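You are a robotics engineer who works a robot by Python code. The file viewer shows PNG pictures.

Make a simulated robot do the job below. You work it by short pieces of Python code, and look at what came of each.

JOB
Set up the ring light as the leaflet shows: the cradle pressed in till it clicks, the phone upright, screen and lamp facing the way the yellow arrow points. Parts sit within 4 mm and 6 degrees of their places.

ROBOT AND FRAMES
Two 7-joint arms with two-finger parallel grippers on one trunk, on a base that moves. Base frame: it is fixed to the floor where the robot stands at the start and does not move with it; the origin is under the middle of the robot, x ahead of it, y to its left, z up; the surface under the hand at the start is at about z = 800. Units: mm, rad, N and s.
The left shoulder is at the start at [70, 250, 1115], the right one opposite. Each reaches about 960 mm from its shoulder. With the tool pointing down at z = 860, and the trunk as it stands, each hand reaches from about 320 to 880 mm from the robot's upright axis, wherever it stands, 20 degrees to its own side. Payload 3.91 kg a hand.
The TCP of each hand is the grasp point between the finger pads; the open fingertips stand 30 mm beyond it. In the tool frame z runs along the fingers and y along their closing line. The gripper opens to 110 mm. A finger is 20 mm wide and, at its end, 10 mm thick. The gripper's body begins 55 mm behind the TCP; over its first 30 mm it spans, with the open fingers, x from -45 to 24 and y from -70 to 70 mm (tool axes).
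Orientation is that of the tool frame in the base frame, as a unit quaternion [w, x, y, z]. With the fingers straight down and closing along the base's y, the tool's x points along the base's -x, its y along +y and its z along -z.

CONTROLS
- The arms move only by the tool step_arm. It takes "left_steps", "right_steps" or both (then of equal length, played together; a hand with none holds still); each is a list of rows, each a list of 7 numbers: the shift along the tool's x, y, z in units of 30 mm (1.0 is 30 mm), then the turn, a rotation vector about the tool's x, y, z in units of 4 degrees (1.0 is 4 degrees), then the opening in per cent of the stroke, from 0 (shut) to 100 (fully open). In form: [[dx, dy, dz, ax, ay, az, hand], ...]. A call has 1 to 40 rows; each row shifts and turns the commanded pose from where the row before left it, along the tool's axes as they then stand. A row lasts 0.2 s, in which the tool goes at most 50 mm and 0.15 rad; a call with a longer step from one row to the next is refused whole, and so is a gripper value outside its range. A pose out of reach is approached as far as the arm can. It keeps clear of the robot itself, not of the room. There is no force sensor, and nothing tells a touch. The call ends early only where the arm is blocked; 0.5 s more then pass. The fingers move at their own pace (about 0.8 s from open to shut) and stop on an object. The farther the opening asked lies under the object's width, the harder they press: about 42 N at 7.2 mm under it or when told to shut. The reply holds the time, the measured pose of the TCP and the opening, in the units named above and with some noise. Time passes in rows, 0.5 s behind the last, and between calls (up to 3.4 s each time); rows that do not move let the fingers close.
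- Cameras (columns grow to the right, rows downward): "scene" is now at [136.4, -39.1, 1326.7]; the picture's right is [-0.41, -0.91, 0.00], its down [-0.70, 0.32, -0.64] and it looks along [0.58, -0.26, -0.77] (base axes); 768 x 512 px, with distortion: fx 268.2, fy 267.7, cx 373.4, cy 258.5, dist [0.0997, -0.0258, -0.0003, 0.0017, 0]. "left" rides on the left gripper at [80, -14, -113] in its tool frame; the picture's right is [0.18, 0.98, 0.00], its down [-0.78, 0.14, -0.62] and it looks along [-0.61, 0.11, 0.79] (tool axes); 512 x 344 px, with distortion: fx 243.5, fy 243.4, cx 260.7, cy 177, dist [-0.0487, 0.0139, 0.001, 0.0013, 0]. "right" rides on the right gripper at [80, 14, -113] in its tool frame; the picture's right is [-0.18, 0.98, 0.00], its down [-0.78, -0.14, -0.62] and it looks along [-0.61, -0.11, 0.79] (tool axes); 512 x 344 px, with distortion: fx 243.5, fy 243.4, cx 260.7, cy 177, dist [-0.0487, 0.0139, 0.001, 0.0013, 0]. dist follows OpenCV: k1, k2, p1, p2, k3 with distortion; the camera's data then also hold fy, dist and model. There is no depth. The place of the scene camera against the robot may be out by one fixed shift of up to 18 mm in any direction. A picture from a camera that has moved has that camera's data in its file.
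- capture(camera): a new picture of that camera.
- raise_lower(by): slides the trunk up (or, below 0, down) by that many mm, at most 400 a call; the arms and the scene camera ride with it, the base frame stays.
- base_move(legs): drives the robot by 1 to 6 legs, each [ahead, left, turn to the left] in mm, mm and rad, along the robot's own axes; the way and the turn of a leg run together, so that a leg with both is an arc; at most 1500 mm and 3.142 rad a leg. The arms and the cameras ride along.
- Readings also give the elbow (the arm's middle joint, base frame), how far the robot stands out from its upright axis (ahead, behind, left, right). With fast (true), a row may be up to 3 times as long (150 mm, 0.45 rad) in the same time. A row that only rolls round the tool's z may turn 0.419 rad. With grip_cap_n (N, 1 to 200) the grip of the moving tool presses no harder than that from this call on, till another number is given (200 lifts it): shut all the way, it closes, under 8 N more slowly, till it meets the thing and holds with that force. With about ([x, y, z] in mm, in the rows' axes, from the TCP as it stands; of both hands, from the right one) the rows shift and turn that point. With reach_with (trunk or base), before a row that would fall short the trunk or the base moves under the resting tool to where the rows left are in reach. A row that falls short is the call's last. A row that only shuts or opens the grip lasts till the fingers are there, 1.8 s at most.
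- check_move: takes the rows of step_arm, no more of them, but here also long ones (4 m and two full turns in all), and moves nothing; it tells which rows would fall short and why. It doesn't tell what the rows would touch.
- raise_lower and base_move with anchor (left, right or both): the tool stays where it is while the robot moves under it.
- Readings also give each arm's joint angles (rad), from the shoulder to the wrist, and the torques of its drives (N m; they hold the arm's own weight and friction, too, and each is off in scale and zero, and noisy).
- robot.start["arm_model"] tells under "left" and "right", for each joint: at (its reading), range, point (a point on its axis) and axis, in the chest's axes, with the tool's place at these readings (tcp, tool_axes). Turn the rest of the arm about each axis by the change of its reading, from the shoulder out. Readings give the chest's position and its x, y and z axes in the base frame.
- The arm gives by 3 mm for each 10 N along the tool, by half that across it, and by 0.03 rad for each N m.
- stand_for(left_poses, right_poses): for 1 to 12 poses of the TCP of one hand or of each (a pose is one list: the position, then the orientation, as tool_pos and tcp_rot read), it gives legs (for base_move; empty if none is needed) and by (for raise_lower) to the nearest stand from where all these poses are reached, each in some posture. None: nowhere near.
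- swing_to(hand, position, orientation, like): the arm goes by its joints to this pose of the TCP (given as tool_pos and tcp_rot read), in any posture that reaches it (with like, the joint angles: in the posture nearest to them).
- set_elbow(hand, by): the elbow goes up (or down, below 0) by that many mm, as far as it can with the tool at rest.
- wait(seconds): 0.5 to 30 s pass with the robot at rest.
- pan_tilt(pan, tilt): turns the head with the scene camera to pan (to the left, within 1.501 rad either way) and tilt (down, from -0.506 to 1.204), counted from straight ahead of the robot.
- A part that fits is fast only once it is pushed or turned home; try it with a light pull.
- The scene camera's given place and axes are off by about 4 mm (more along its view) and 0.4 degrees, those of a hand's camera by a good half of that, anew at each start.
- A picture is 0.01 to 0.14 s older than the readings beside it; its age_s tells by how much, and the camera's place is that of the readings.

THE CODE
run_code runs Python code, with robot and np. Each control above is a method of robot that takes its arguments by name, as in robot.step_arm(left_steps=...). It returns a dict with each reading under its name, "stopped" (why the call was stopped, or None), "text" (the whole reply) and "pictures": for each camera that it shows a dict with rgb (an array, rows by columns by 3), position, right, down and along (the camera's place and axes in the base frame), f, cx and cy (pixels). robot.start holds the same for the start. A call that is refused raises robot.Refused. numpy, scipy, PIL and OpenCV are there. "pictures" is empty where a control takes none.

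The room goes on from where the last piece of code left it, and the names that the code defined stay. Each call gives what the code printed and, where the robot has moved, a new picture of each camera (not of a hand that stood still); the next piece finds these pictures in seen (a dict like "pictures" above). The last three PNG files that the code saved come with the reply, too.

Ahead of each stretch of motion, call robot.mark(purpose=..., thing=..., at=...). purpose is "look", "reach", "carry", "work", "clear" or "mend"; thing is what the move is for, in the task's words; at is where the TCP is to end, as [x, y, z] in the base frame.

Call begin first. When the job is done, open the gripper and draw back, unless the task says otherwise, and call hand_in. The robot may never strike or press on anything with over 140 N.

Request:
begin()

```text
The code runs in /workdir/runs/start0.
time: 0.0
left_tool_pos: [668.8, 15.8, 1149.6]
left_tcp_rot: [0.0, -0.001, 1.0, 0.002]
left_width: 110.1
left_joint angles: [1.728, 0.133, -1.173, 1.098, 1.518, -2.012, 0.984]
left_joint torques: [31.66, -2.78, 6.92, 1.27, -0.18, 0.22, 0.13]
left_elbow: [458.2, 285.5, 1185.6]
right_tool_pos: [383.3, -405.5, 1072.0]
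right_tcp_rot: [-0.002, 0.002, 1.0, 0.0]
right_width: 110.0
right_joint angles: [1.19, 1.408, -0.679, 2.231, 1.854, -2.009, 0.859]
right_joint torques: [11.24, 7.26, 7.38, -1.8, -0.22, -0.07, 0.0]
right_elbow: [147.7, -640.7, 1100.8]
trunk travel left (down, up): [-550.0, 390.0]
robot x, y, heading: [-0.8, -1.5, -0.001]
stands out: [726.0, 290.0, 368.0, 723.0]
chest position: [3.8, -2.0, 1115.2]
chest axes: [[1.0, 0.0, -0.0036], [0.0, 1.0, 0.0017], [0.0036, -0.0017, 1.0]]
head pan, tilt: [-0.426, 0.871]
at 0 s; pictures: scene, right, left
```

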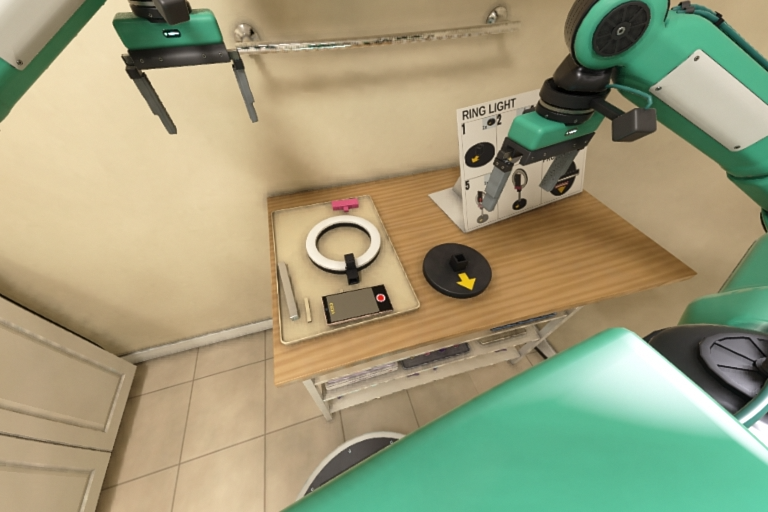

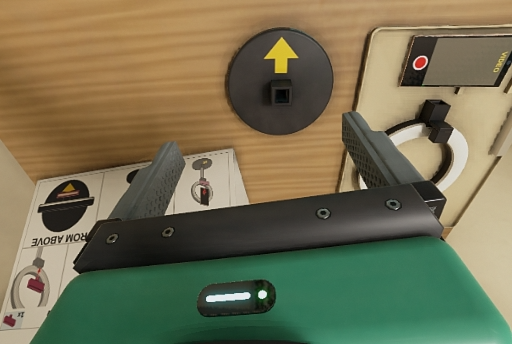

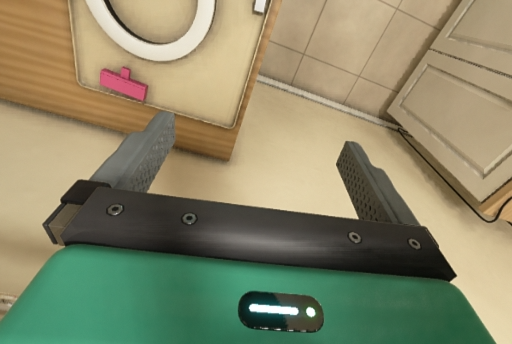

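```python
from PIL import Image
import cv2, json
print(robot.start.keys())
for k,v in robot.start['pictures'].items():
    print(k,{a:b for a,b in v.items() if a!='rgb'})
print(robot.start['arm_model'])
def crop(p,box,s=4,name='c.png'):
    im=Image.fromarray(p['rgb']).crop(box)
    im=im.resize((im.width*s,im.height*s),Image.LANCZOS); im.save(name)
P0=robot.start['pictures']
crop(P0['scene'],(420,80,620,250),6,'a.png')
crop(P0['scene'],(260,180,510,360),5,'b.png')
im=Image.fromarray(P0['right']['rgb']).rotate(180).resize((1536,1032),Image.LANCZOS); im.save('c.png')
```

```text
dict_keys(['stopped', 'text', 'time', 'left_tool_pos', 'left_tcp_rot', 'left_width', 'left_joint angles', 'left_joint torques', 'left_elbow', 'right_tool_pos', 'right_tcp_rot', 'right_width', 'right_joint angles', 'right_joint torques', 'right_elbow', 'trunk travel left (down, up)', 'robot x, y, heading', 'stands out', 'chest position', 'chest axes', 'head pan, tilt', 'pictures', 'arm_model'])
scene {'position': array([ 136.4,  -39.1, 1326.7]), 'right': array([-0.4127, -0.9109,  0.    ]), 'down': array([-0.6987,  0.3166, -0.6415]), 'along': array([ 0.5843, -0.2647, -0.7671]), 'f': 268.2, 'cx': 373.4, 'cy': 258.5, 'fy': 267.7, 'dist': array([ 0.0997, -0.0258, -0.0003,  0.0017,  0.    ]), 'model': 'radial', 'age_s': 0.024}
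right {'position': array([ 302.4, -392.5, 1184.5]), 'right': array([ 1.784e-01,  9.839e-01, -5.000e-04]), 'down': array([ 0.778 , -0.1408,  0.6123]), 'along': array([ 0.6024, -0.1096, -0.7906]), 'f': 243.5, 'cx': 260.7, 'cy': 177.0, 'fy': 243.4, 'dist': array([-0.0487,  0.0139,  0.001 ,  0.0013,  0.    ]), 'model': 'radial', 'age_s': 0.047}
left {'position': array([5.8970e+02, 3.0000e-01, 1.2628e+03]), 'right': array([-0.1799,  0.9837,  0.002 ]), 'down': array([0.7767, 0.1408, 0.6139]), 'along': array([ 0.6036,  0.112 , -0.7894]), 'f': 243.5, 'cx': 260.7, 'cy': 177.0, 'fy': 243.4, 'dist': array([-0.0487,  0.0139,  0.001 ,  0.0013,  0.    ]), 'model': 'radial', 'age_s': 0.028}
{'left': {'at': [1.7277, 0.13282, -1.17216, 1.09711, 1.51826, -2.01254, 0.98489], 'range': [[-1.15192, 2.96706], [-0.40143, 2.56563], [-2.56563, 2.56563], [0.03491, 2.51327], [-2.86234, 2.86234], [-2.00713, 2.00713], [-3.00197, 3.00197]], 'point': [[66.0, 176.2, 0.3], [66.0, 251.8, 0.2], [183.4, 267.8, 19.1], [458.5, 286.7, 71.5], [534.4, 208.4, 121.8], [659.8, 19.2, 230.4], [660.1, 19.1, 175.4]], 'axis': [[0.0, -1.0, 0.0017], [-0.1598, 0.0016, 0.9872], [-0.9785, -0.1327, -0.1582], [0.198, -0.3863, -0.9009], [-0.4983, 0.7518, -0.4319], [-0.8325, -0.554, -0.0037], [-0.0057, 0.002, 1.0]], 'slides': [False, False, False, False, False, False, False], 'tcp': [660.9, 18.8, 40.4], 'tool_axes': [[-1.0, -0.0012, -0.0057], [-0.0012, 1.0, -0.002], [0.0057, -0.002, -1.0]]}, 'right': {'at': [1.19066, 1.40918, -0.67981, 2.2314, 1.85354, -2.00922, 0.85905], 'range': [[-1.15192, 2.96706], [-0.40143, 2.56563], [-2.56563, 2.56563], [0.03491, 2.51327], [-2.86234, 2.86234], [-2.00713, 2.00713], [-3.00197, 3.00197]], 'point': [[66.0, -172.6, 0.9], [66.0, -248.2, 1.0], [83.9, -366.6, -5.9], [143.1, -640.9, -12.1], [225.8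, -574.0, 43.5], [374.2, -401.4, 150.7], [374.5, -401.5, 95.7]], 'axis': [[0.0, -1.0, 0.0017], [-0.3677, -0.0015, -0.9299], [0.1496, -0.9871, -0.0575], [-0.4827, -0.1237, 0.867], [0.5896, 0.6861, 0.4261], [0.7566, -0.6539, 0.0061], [0.0057, -0.0027, -1.0]], 'slides': [False, False, False, False, False, False, False], 'tcp': [375.3, -401.9, -39.3], 'tool_axes': [[-1.0, 0.0009, -0.0057], [0.0009, 1.0, -0.0027], [0.0057, -0.0027, -1.0]]}}
at 0 s; pictures: a.png, b.png, c.png
```

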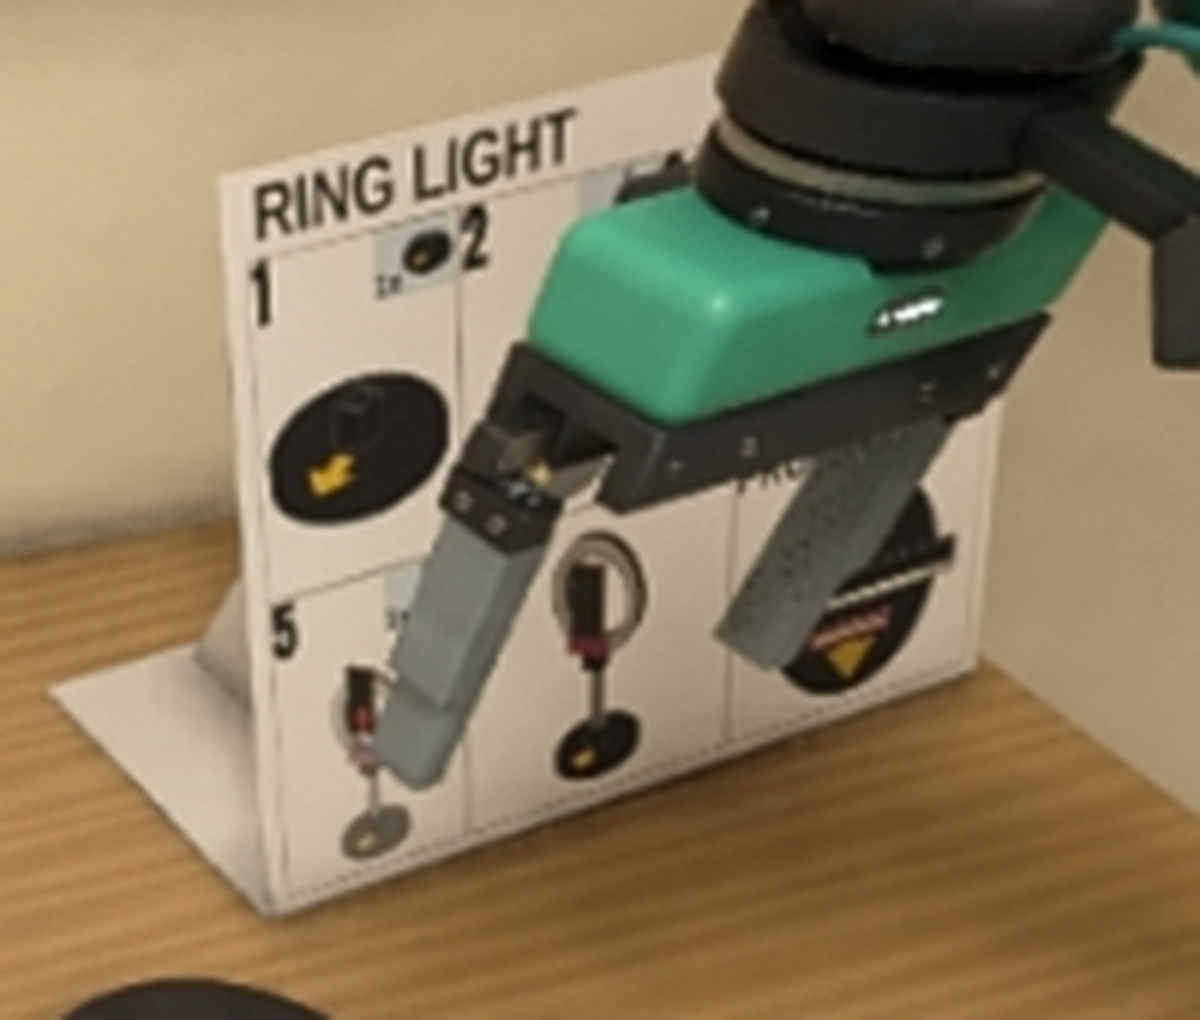

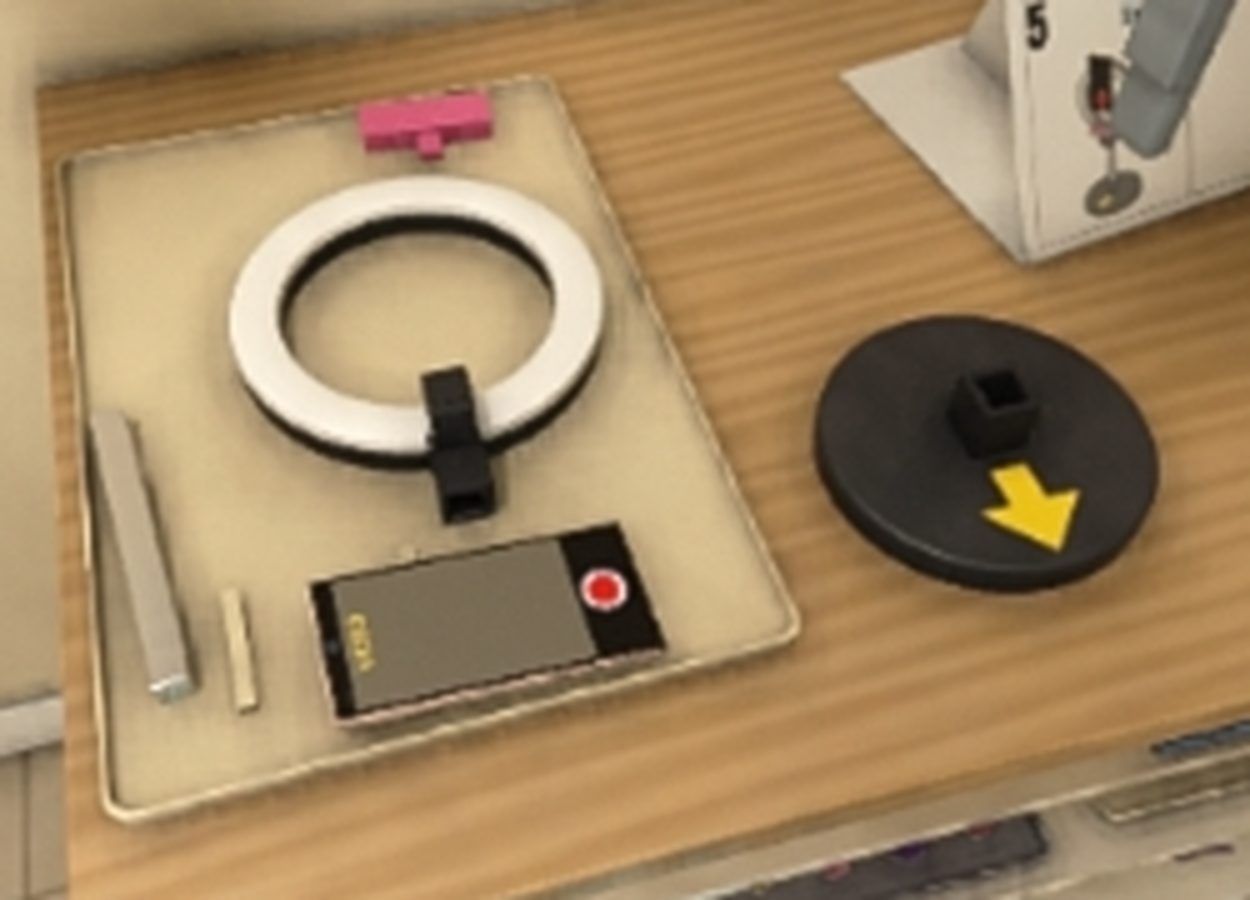

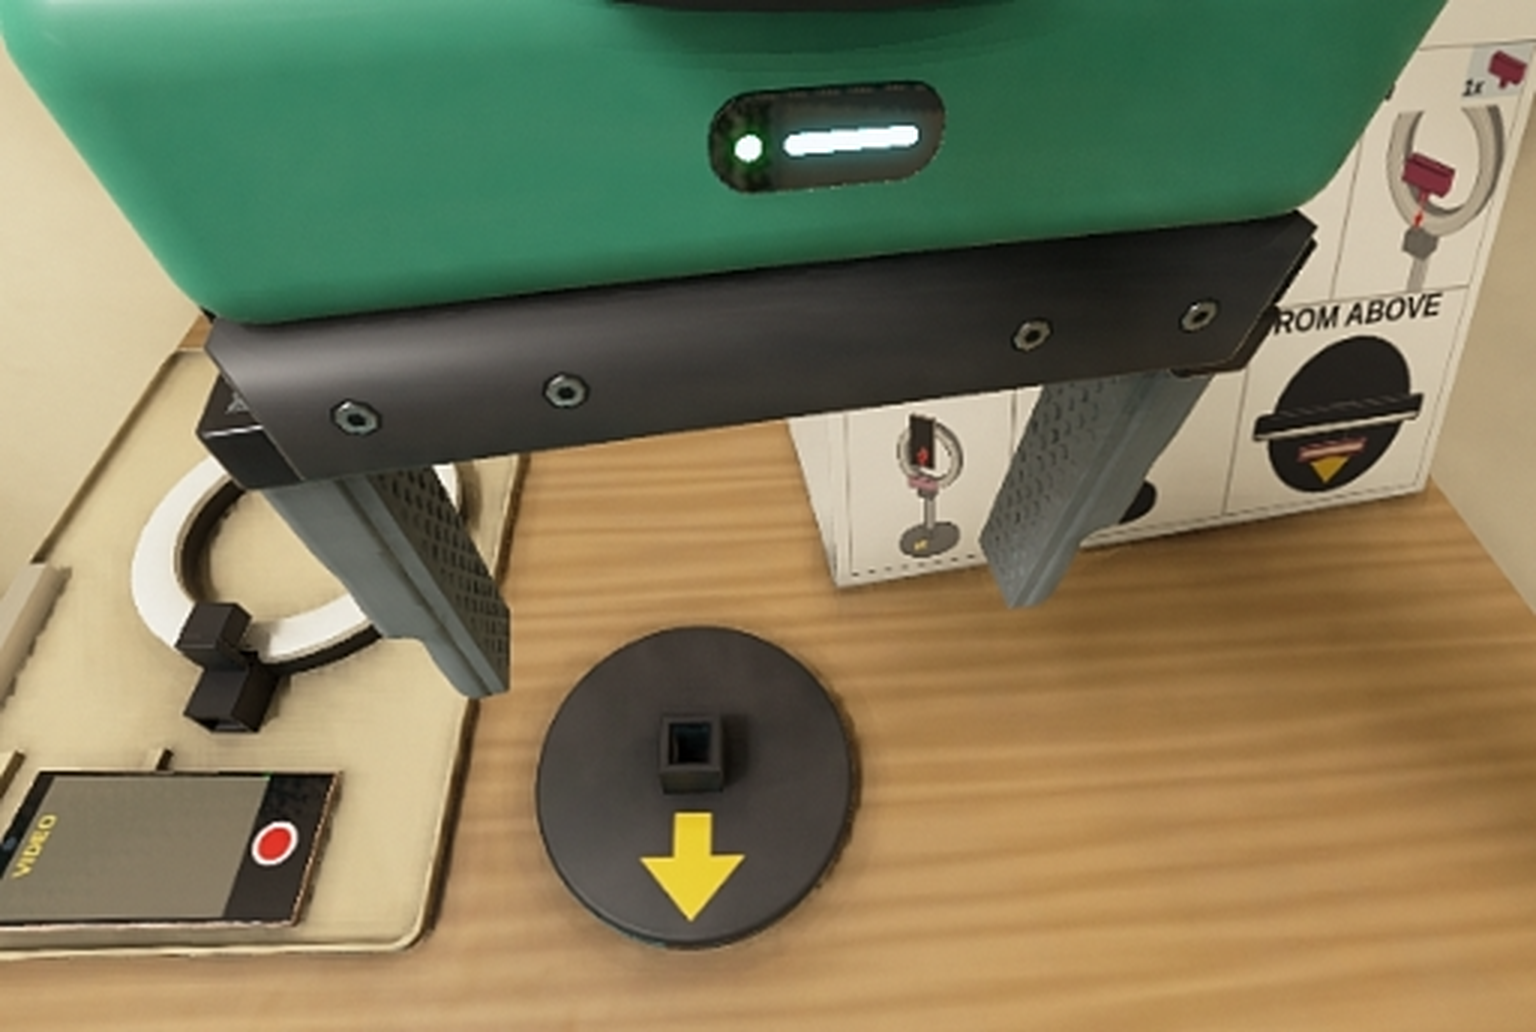

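```python
from scipy.spatial.transform import Rotation as Rot
from scipy.optimize import least_squares
np.set_printoptions(precision=2,suppress=True,linewidth=160)
def K(p): return np.array([[p['f'],0,p['cx']],[0,p['fy'],p['cy']],[0,0,1.]])
def CR(p):
    M=np.array([p['right'],p['down'],p['along']]).T
    u,s,vt=np.linalg.svd(M); return u@vt
def ray(p,uv):
    n=cv2.undistortPointsIter(np.array(uv,float).reshape(-1,1,2),K(p),np.array(p['dist'],float),None,None,(3,100,1e-10)).reshape(-1,2)
    d=np.c_[n,np.ones(len(n))]@CR(p).T
    d/=np.linalg.norm(d,axis=1)[:,None]
    return d
def onz(p,uv,z):
    d=ray(p,uv); o=np.array(p['position'])
    return np.squeeze(o+d*((z-o[2])/d[:,2])[:,None])
def onplane(p,uv,q,n):
    d=ray(p,uv); o=np.array(p['position']); n=np.array(n,float)
    return np.squeeze(o+d*(((np.array(q)-o)@n)/(d@n))[:,None])
def proj(p,X):
    X=np.array(X,float).reshape(-1,3)
    c=(X-p['position'])@CR(p)
    uv,_=cv2.projectPoints(c,np.zeros(3),np.zeros(3),K(p),np.array(p['dist'],float))
    return np.squeeze(uv.reshape(-1,2))
def tri(obs):
    A=np.zeros((3,3));b=np.zeros(3)
    for p,uv in obs:
        d=ray(p,uv)[0]; M=np.eye(3)-np.outer(d,d); A+=M; b+=M@p['position']
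    X=np.linalg.solve(A,b)
    return X,[np.round(proj(p,X)-np.array(uv),1).tolist() for p,uv in obs]
def avg(cam,n=6):
    ps=[robot.capture(camera=cam)['pictures'][cam] for i in range(n)]
    p=dict(ps[0]); p['rgb']=np.clip(np.mean([q['rgb'].astype(float) for q in ps],0)+.5,0,255).astype(np.uint8)
    for k in ['position','right','down','along']: p[k]=np.mean([q[k] for q in ps],0)
    return p
def zoom(p,box,s=6,name='c.png',gamma=1.0,pts=None,grid=10,lines=None):
    x0,y0,x1,y1=box
    a=p['rgb'].astype(float)/255
    a=(a**gamma*255).astype(np.uint8)
    M=np.array([[s,0,-x0*s],[0,s,-y0*s]],float)
    im=cv2.warpAffine(a,M,((x1-x0)*s,(y1-y0)*s),flags=cv2.INTER_CUBIC)
    if grid:
        for x in range((x0//grid+1)*grid,x1,grid):
            cv2.line(im,((x-x0)*s,0),((x-x0)*s,8),(0,255,255),1); cv2.putText(im,str(x),((x-x0)*s-12,20),0,0.4,(0,0,255),1)
        for y in range((y0//grid+1)*grid,y1,grid):
            cv2.line(im,(0,(y-y0)*s),(8,(y-y0)*s),(0,255,255),1); cv2.putText(im,str(y),(10,(y-y0)*s+4),0,0.4,(0,0,255),1)
    if pts is not None:
        for u in np.array(pts).reshape(-1,2):
            cv2.circle(im,(int(round((u[0]-x0)*s)),int(round((u[1]-y0)*s))),2,(0,255,0),-1)
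    if lines is not None:
        for L in lines:
            L=(np.array(L).reshape(-1,2)-[x0,y0])*s
            cv2.polylines(im,[np.round(L*16).astype(np.int32)],False,(0,255,0),1,cv2.LINE_AA,4)
    Image.fromarray(im).save(name)
def ortho(p,z,xr,yr,s=3,name='o.png',gamma=1.0):
    # top view: up = +x, left = +y
    xs=np.arange(xr[1],xr[0],-1/s); ys=np.arange(yr[1],yr[0],-1/s)
    X,Y=np.meshgrid(xs,ys,indexing='ij')
    uv=proj(p,np.c_[X.ravel(),Y.ravel(),np.full(X.size,z)]).reshape(*X.shape,2).astype(np.float32)
    a=((p['rgb']/255.)**gamma*255).astype(np.uint8)
    im=cv2.remap(a,uv[...,0],uv[...,1],cv2.INTER_CUBIC)
    for x in range(int(xr[0])//20*20+20,int(xr[1]),20):
        r=int((xr[1]-x)*s); cv2.line(im,(0,r),(8,r),(0,255,255),1); cv2.putText(im,str(x),(10,r+4),0,0.4,(0,0,255),1)
    for y in range(int(yr[0])//20*20+20,int(yr[1]),20):
        c=int((yr[1]-y)*s); cv2.line(im,(c,0),(c,8),(0,255,255),1); cv2.putText(im,str(y),(c-16,20),0,0.4,(0,0,255),1)
    if name: Image.fromarray(im).save(name)
    return im
S0=avg('scene');R0=avg('right');L0=avg('left')
zoom(S0,(265,185,425,350),7,'a.png',0.8)
zoom(R0,(330,10,512,220),6,'b.png',0.7)
zoom(L0,(50,0,290,150),6,'c.png',0.8)
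print(S0['position'],R0['position'],L0['position'])
```

```text
[ 136.4  -39.1 1326.7] [ 302.4 -392.5 1184.5] [ 589.7    0.3 1262.8]
at 0 s; pictures: a.png, b.png, c.png
```

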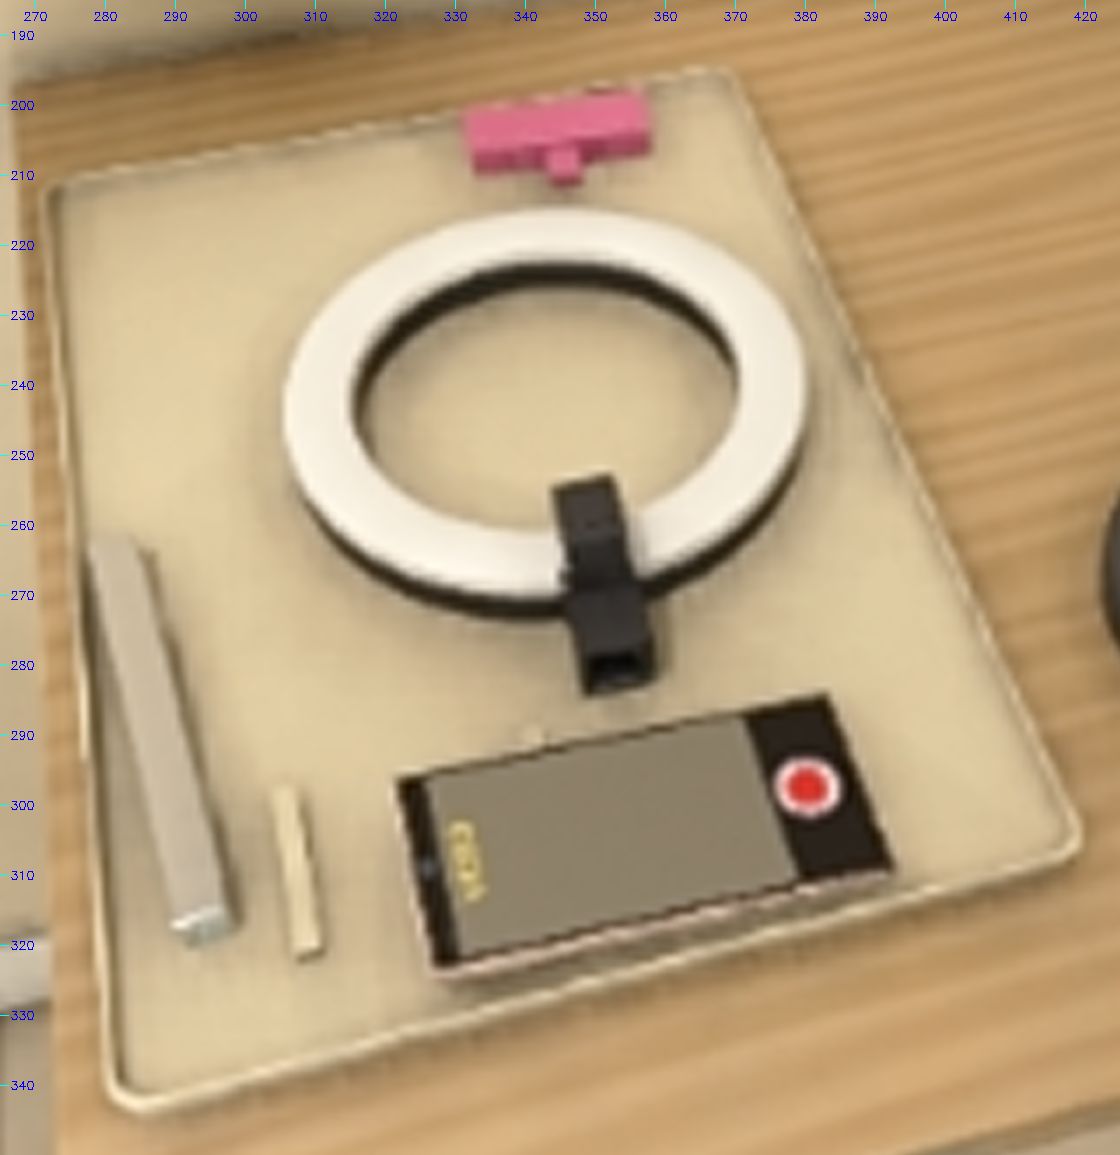

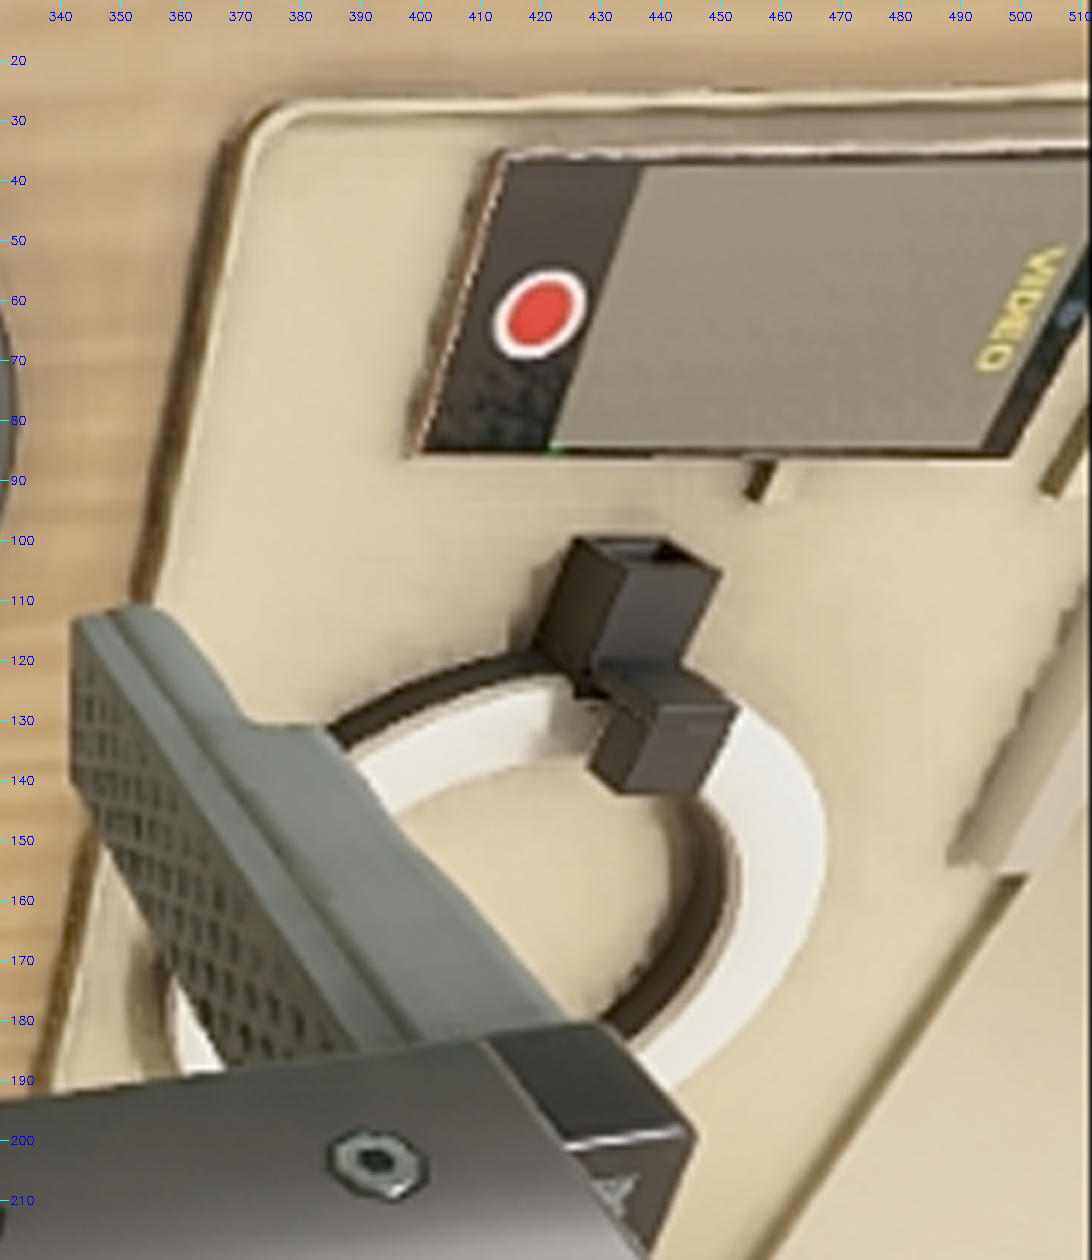

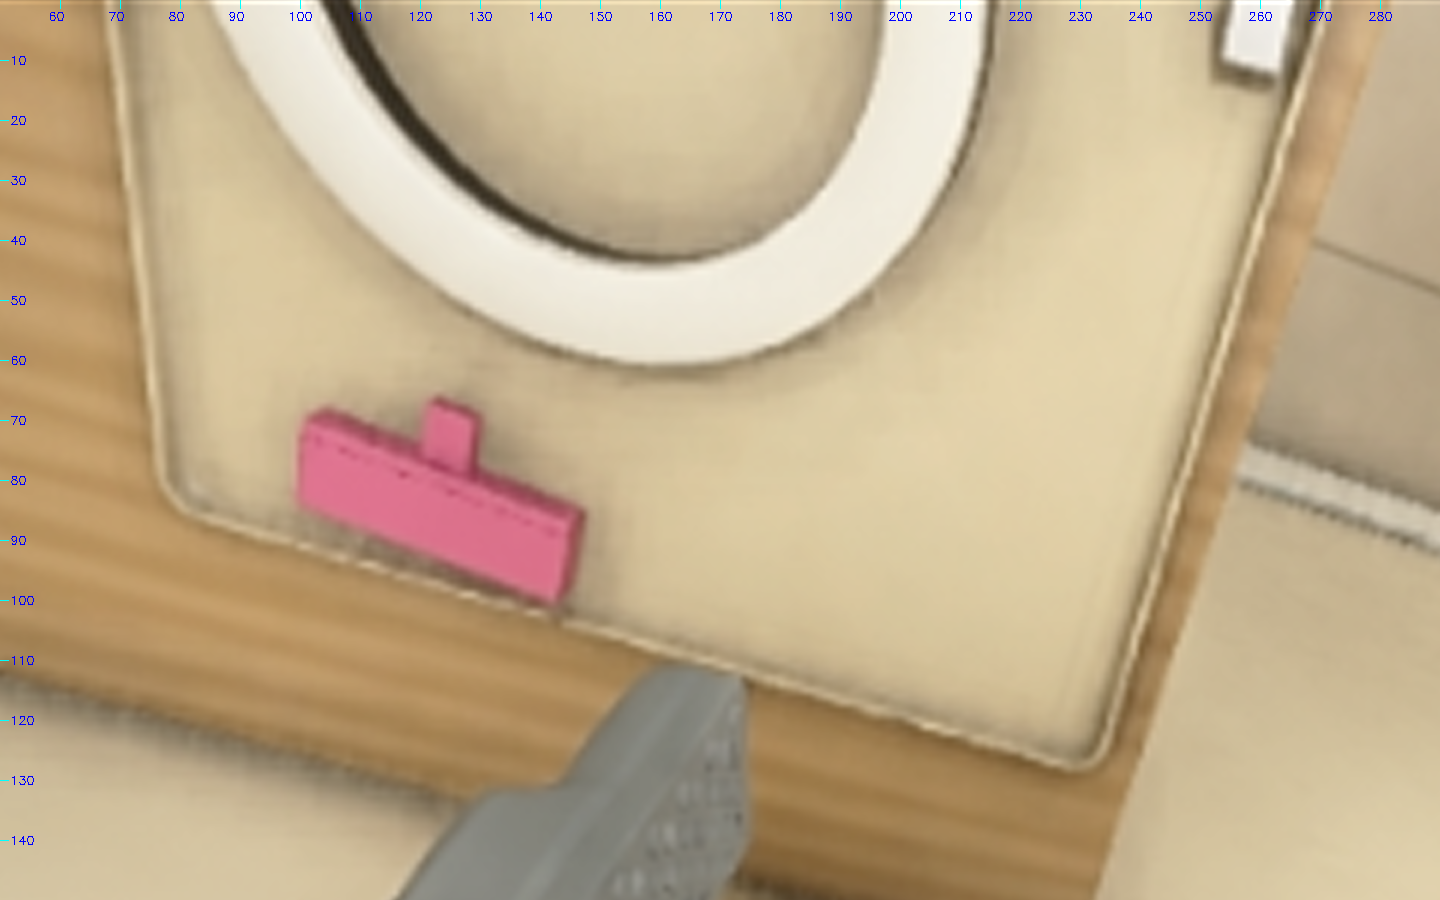

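```python
zoom(S0,(410,225,510,310),10,'a.png',0.55)
zoom(R0,(215,15,345,145),8,'b.png',0.55)
pairs={
'phone BR far':[(S0,(383.2,284.1)),(R0,(399.8,85.3))],
'phone BR near':[(S0,(392.6,309.0)),(R0,(413.8,36.5))],
'phone TL far':[(S0,(321.6,296.0)),(R0,(498.8,86.3))],
'red':[(S0,(380.3,297.3)),(R0,(419.8,62.2))],
'blk top far L':[(S0,(344,254.5)),(R0,(446,142.3))],
'blk top far R':[(S0,(352.3,252.8)),(R0,(433,142.3))],
'cradle far L':[(S0,(331.2,200.7)),(L0,(143,100.3))],
'cradle far R':[(S0,(356.6,197.5)),(L0,(99.7,83.7))],
'pole far L':[(S0,(277.5,262.2)),(L0,(262.7,12.3)),(R0,(501,155.5))],
'tray far L':[(S0,(271.8,211.5)),(L0,(232.5,127.5))],
'tray far R':[(S0,(369,195.5)),(L0,(78,83.5))],
'tray near R':[(S0,(418.5,305.5)),(R0,(373.5,28.5))],
}
for k,v in pairs.items(): print(k,*tri(v))
```

```text
phone BR far [ 449.2  -205.27  812.35] [[-0.2, -0.2], [-0.1, -0.4]]
phone BR near [ 383.64 -195.81  811.12] [[-0.3, -0.4], [-0.2, -0.8]]
phone TL far [468.65 -65.46 826.38] [[-0.3, -0.5], [-0.2, -0.8]]
red [ 418.55 -183.13  815.14] [[-0.2, -0.3], [-0.2, -0.6]]
blk top far L [ 532.2  -143.69  859.9 ] [[-0.2, -0.4], [-0.2, -0.7]]
blk top far R [ 529.72 -163.22  858.88] [[-0.2, -0.3], [-0.2, -0.5]]
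cradle far L [ 794.75 -194.3   806.91] [[-0.4, 0.4], [-1.0, 0.1]]
cradle far R [ 774.11 -270.11  809.83] [[-0.3, 0.3], [-0.8, 0.1]]
pole far L [614.21   5.16 812.61] [[-1.4, 0.4], [-2.2, -0.1], [0.1, -0.3]]
tray far L [826.03 -18.95 799.61] [[-1.2, 0.4], [-1.7, -0.1]]
tray far R [ 785.26 -317.87  796.5 ] [[0.1, -0.1], [0.2, -0.0]]
tray near R [ 366.31 -251.01  811.82] [[0.2, 0.2], [0.1, 0.4]]
at 0 s; pictures: a.png, b.png
```

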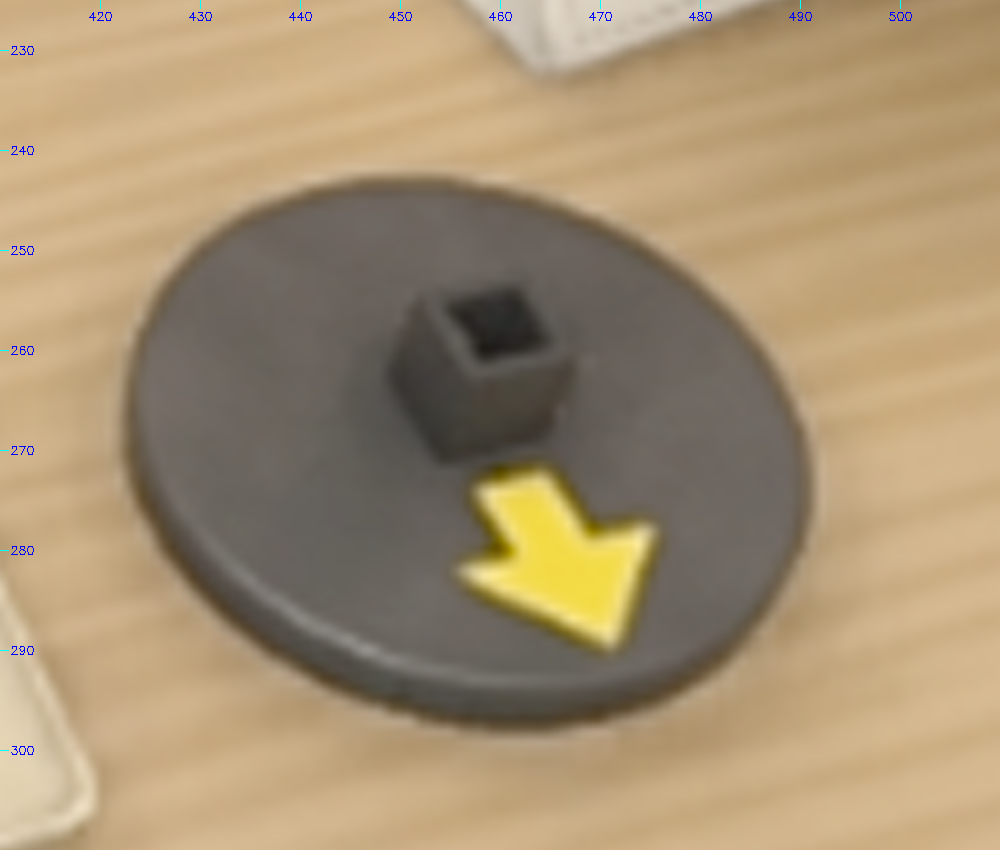

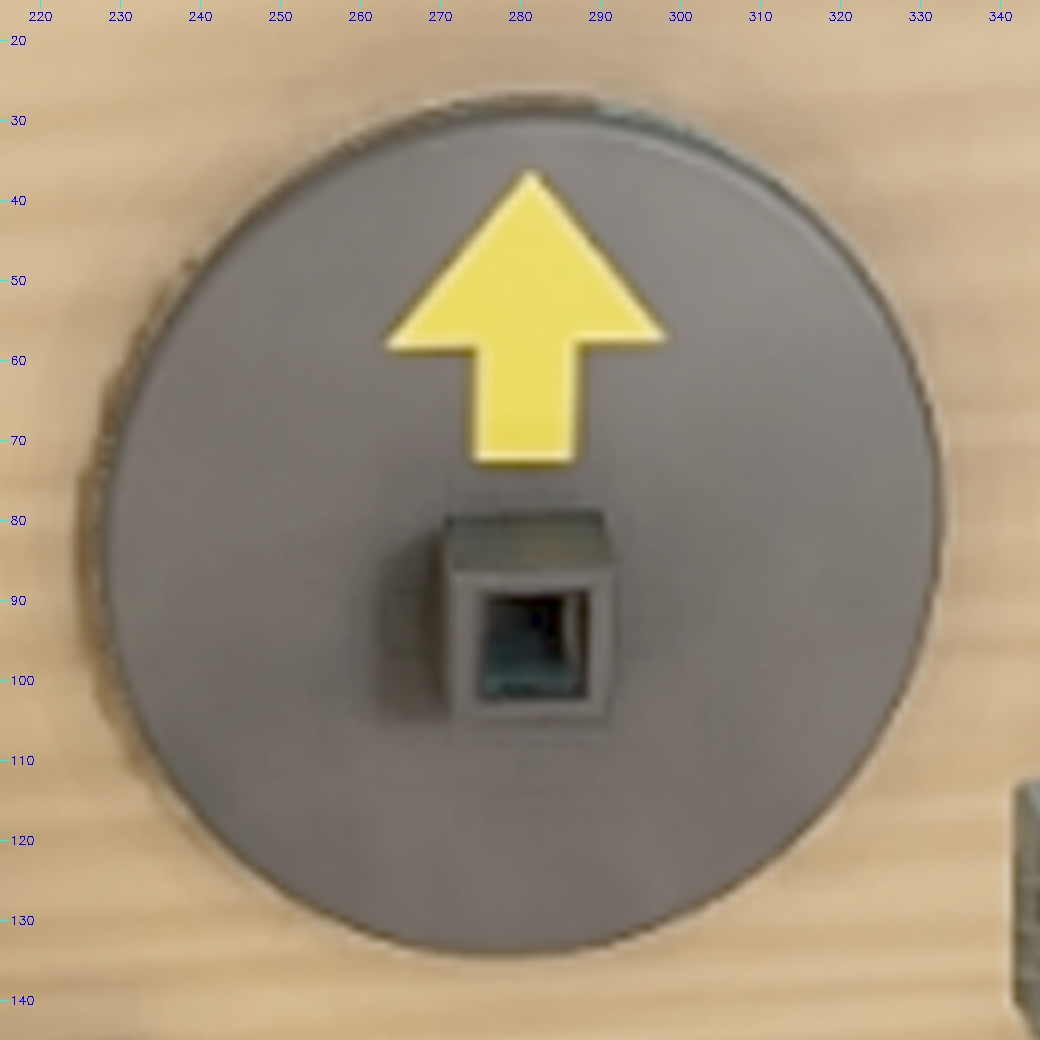

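```python
def Q2R(q): return Rot.from_quat([q[1],q[2],q[3],q[0]]).as_matrix()
def R2Q(R):
    q=Rot.from_matrix(R).as_quat(); return [q[3],q[0],q[1],q[2]]
def readings(n=5):
    rs=[robot.capture(camera='scene') for i in range(n)]
    return rs
r=robot.capture(camera='scene'); print(r.keys()); print(r['text'])
def tips(pos,q,w):
    R=Q2R(q); out=[]
    for s in (-1,1):
        out.append([pos+R@np.array(v) for v in [(-10,s*w/2,30),(10,s*w/2,30),(10,s*(w/2+10),30),(-10,s*(w/2+10),30),(-10,s*w/2,30)]])
    return np.array(out)
st=robot.start
tl=tips(np.array(st['left_tool_pos']),st['left_tcp_rot'],110); tr=tips(np.array(st['right_tool_pos']),st['right_tcp_rot'],110)
zoom(S0,(140,70,280,150),9,'a.png',0.8,lines=[proj(S0,t) for t in tl])
zoom(S0,(470,140,590,220),10,'b.png',0.8,lines=[proj(S0,t) for t in tr])
zoom(R0,(130,90,400,200),5,'c.png',0.8,lines=[proj(R0,t) for t in tr])
```

```text
dict_keys(['stopped', 'text', 'taken', 'pictures'])
taken
at 0 s; pictures: a.png, b.png, c.png
```

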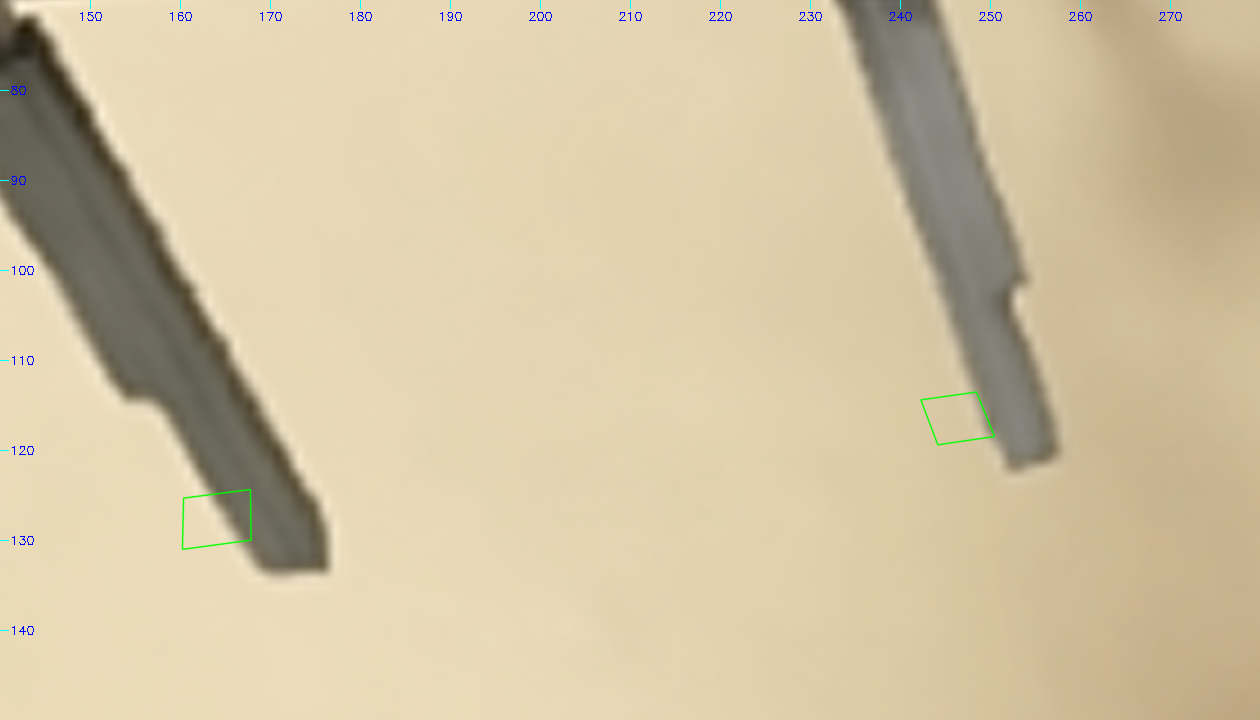

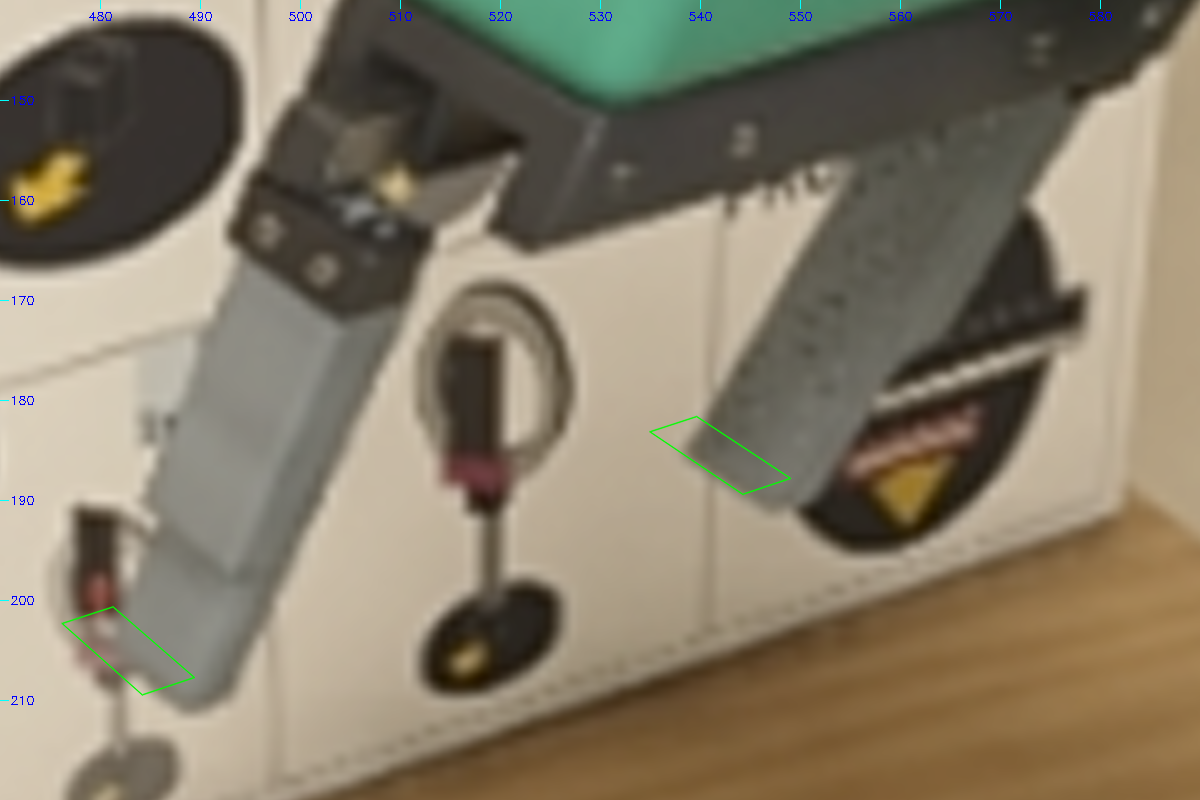

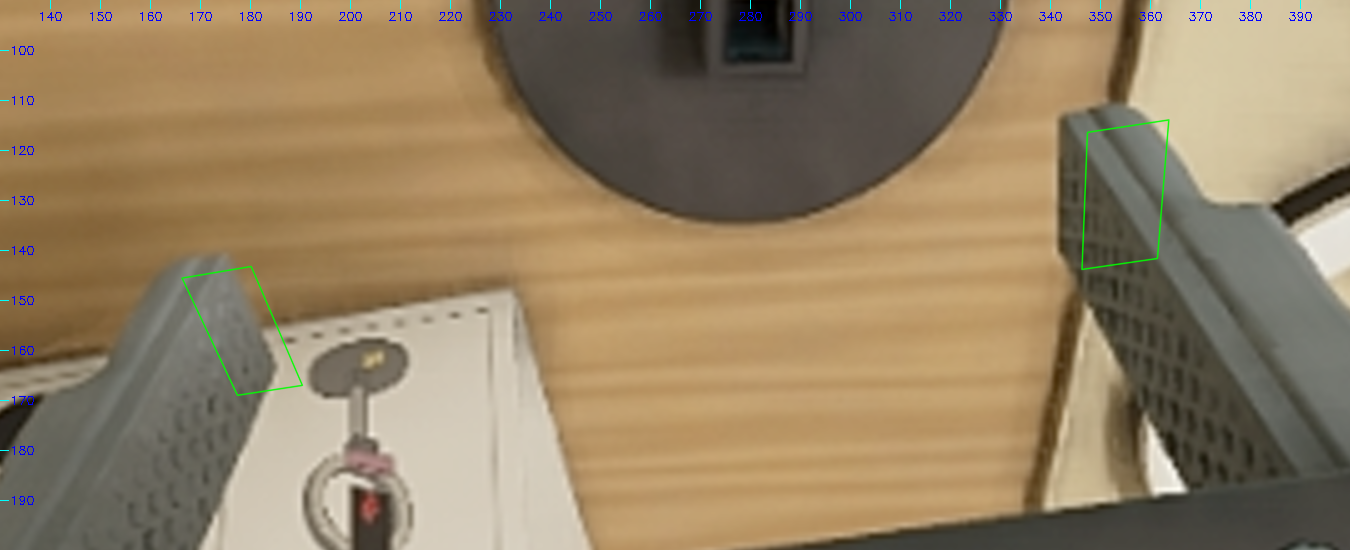

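```python
zoom(L0,(130,90,400,200),5,'a.png',0.8,lines=[proj(L0,t) for t in tl])
zoom(R0,(0,130,260,344),5,'b.png',0.9)
zoom(S0,(255,80,710,400),3,'c.png',0.9,grid=20)
```

```text
at 0 s; pictures: a.png, b.png, c.png
```

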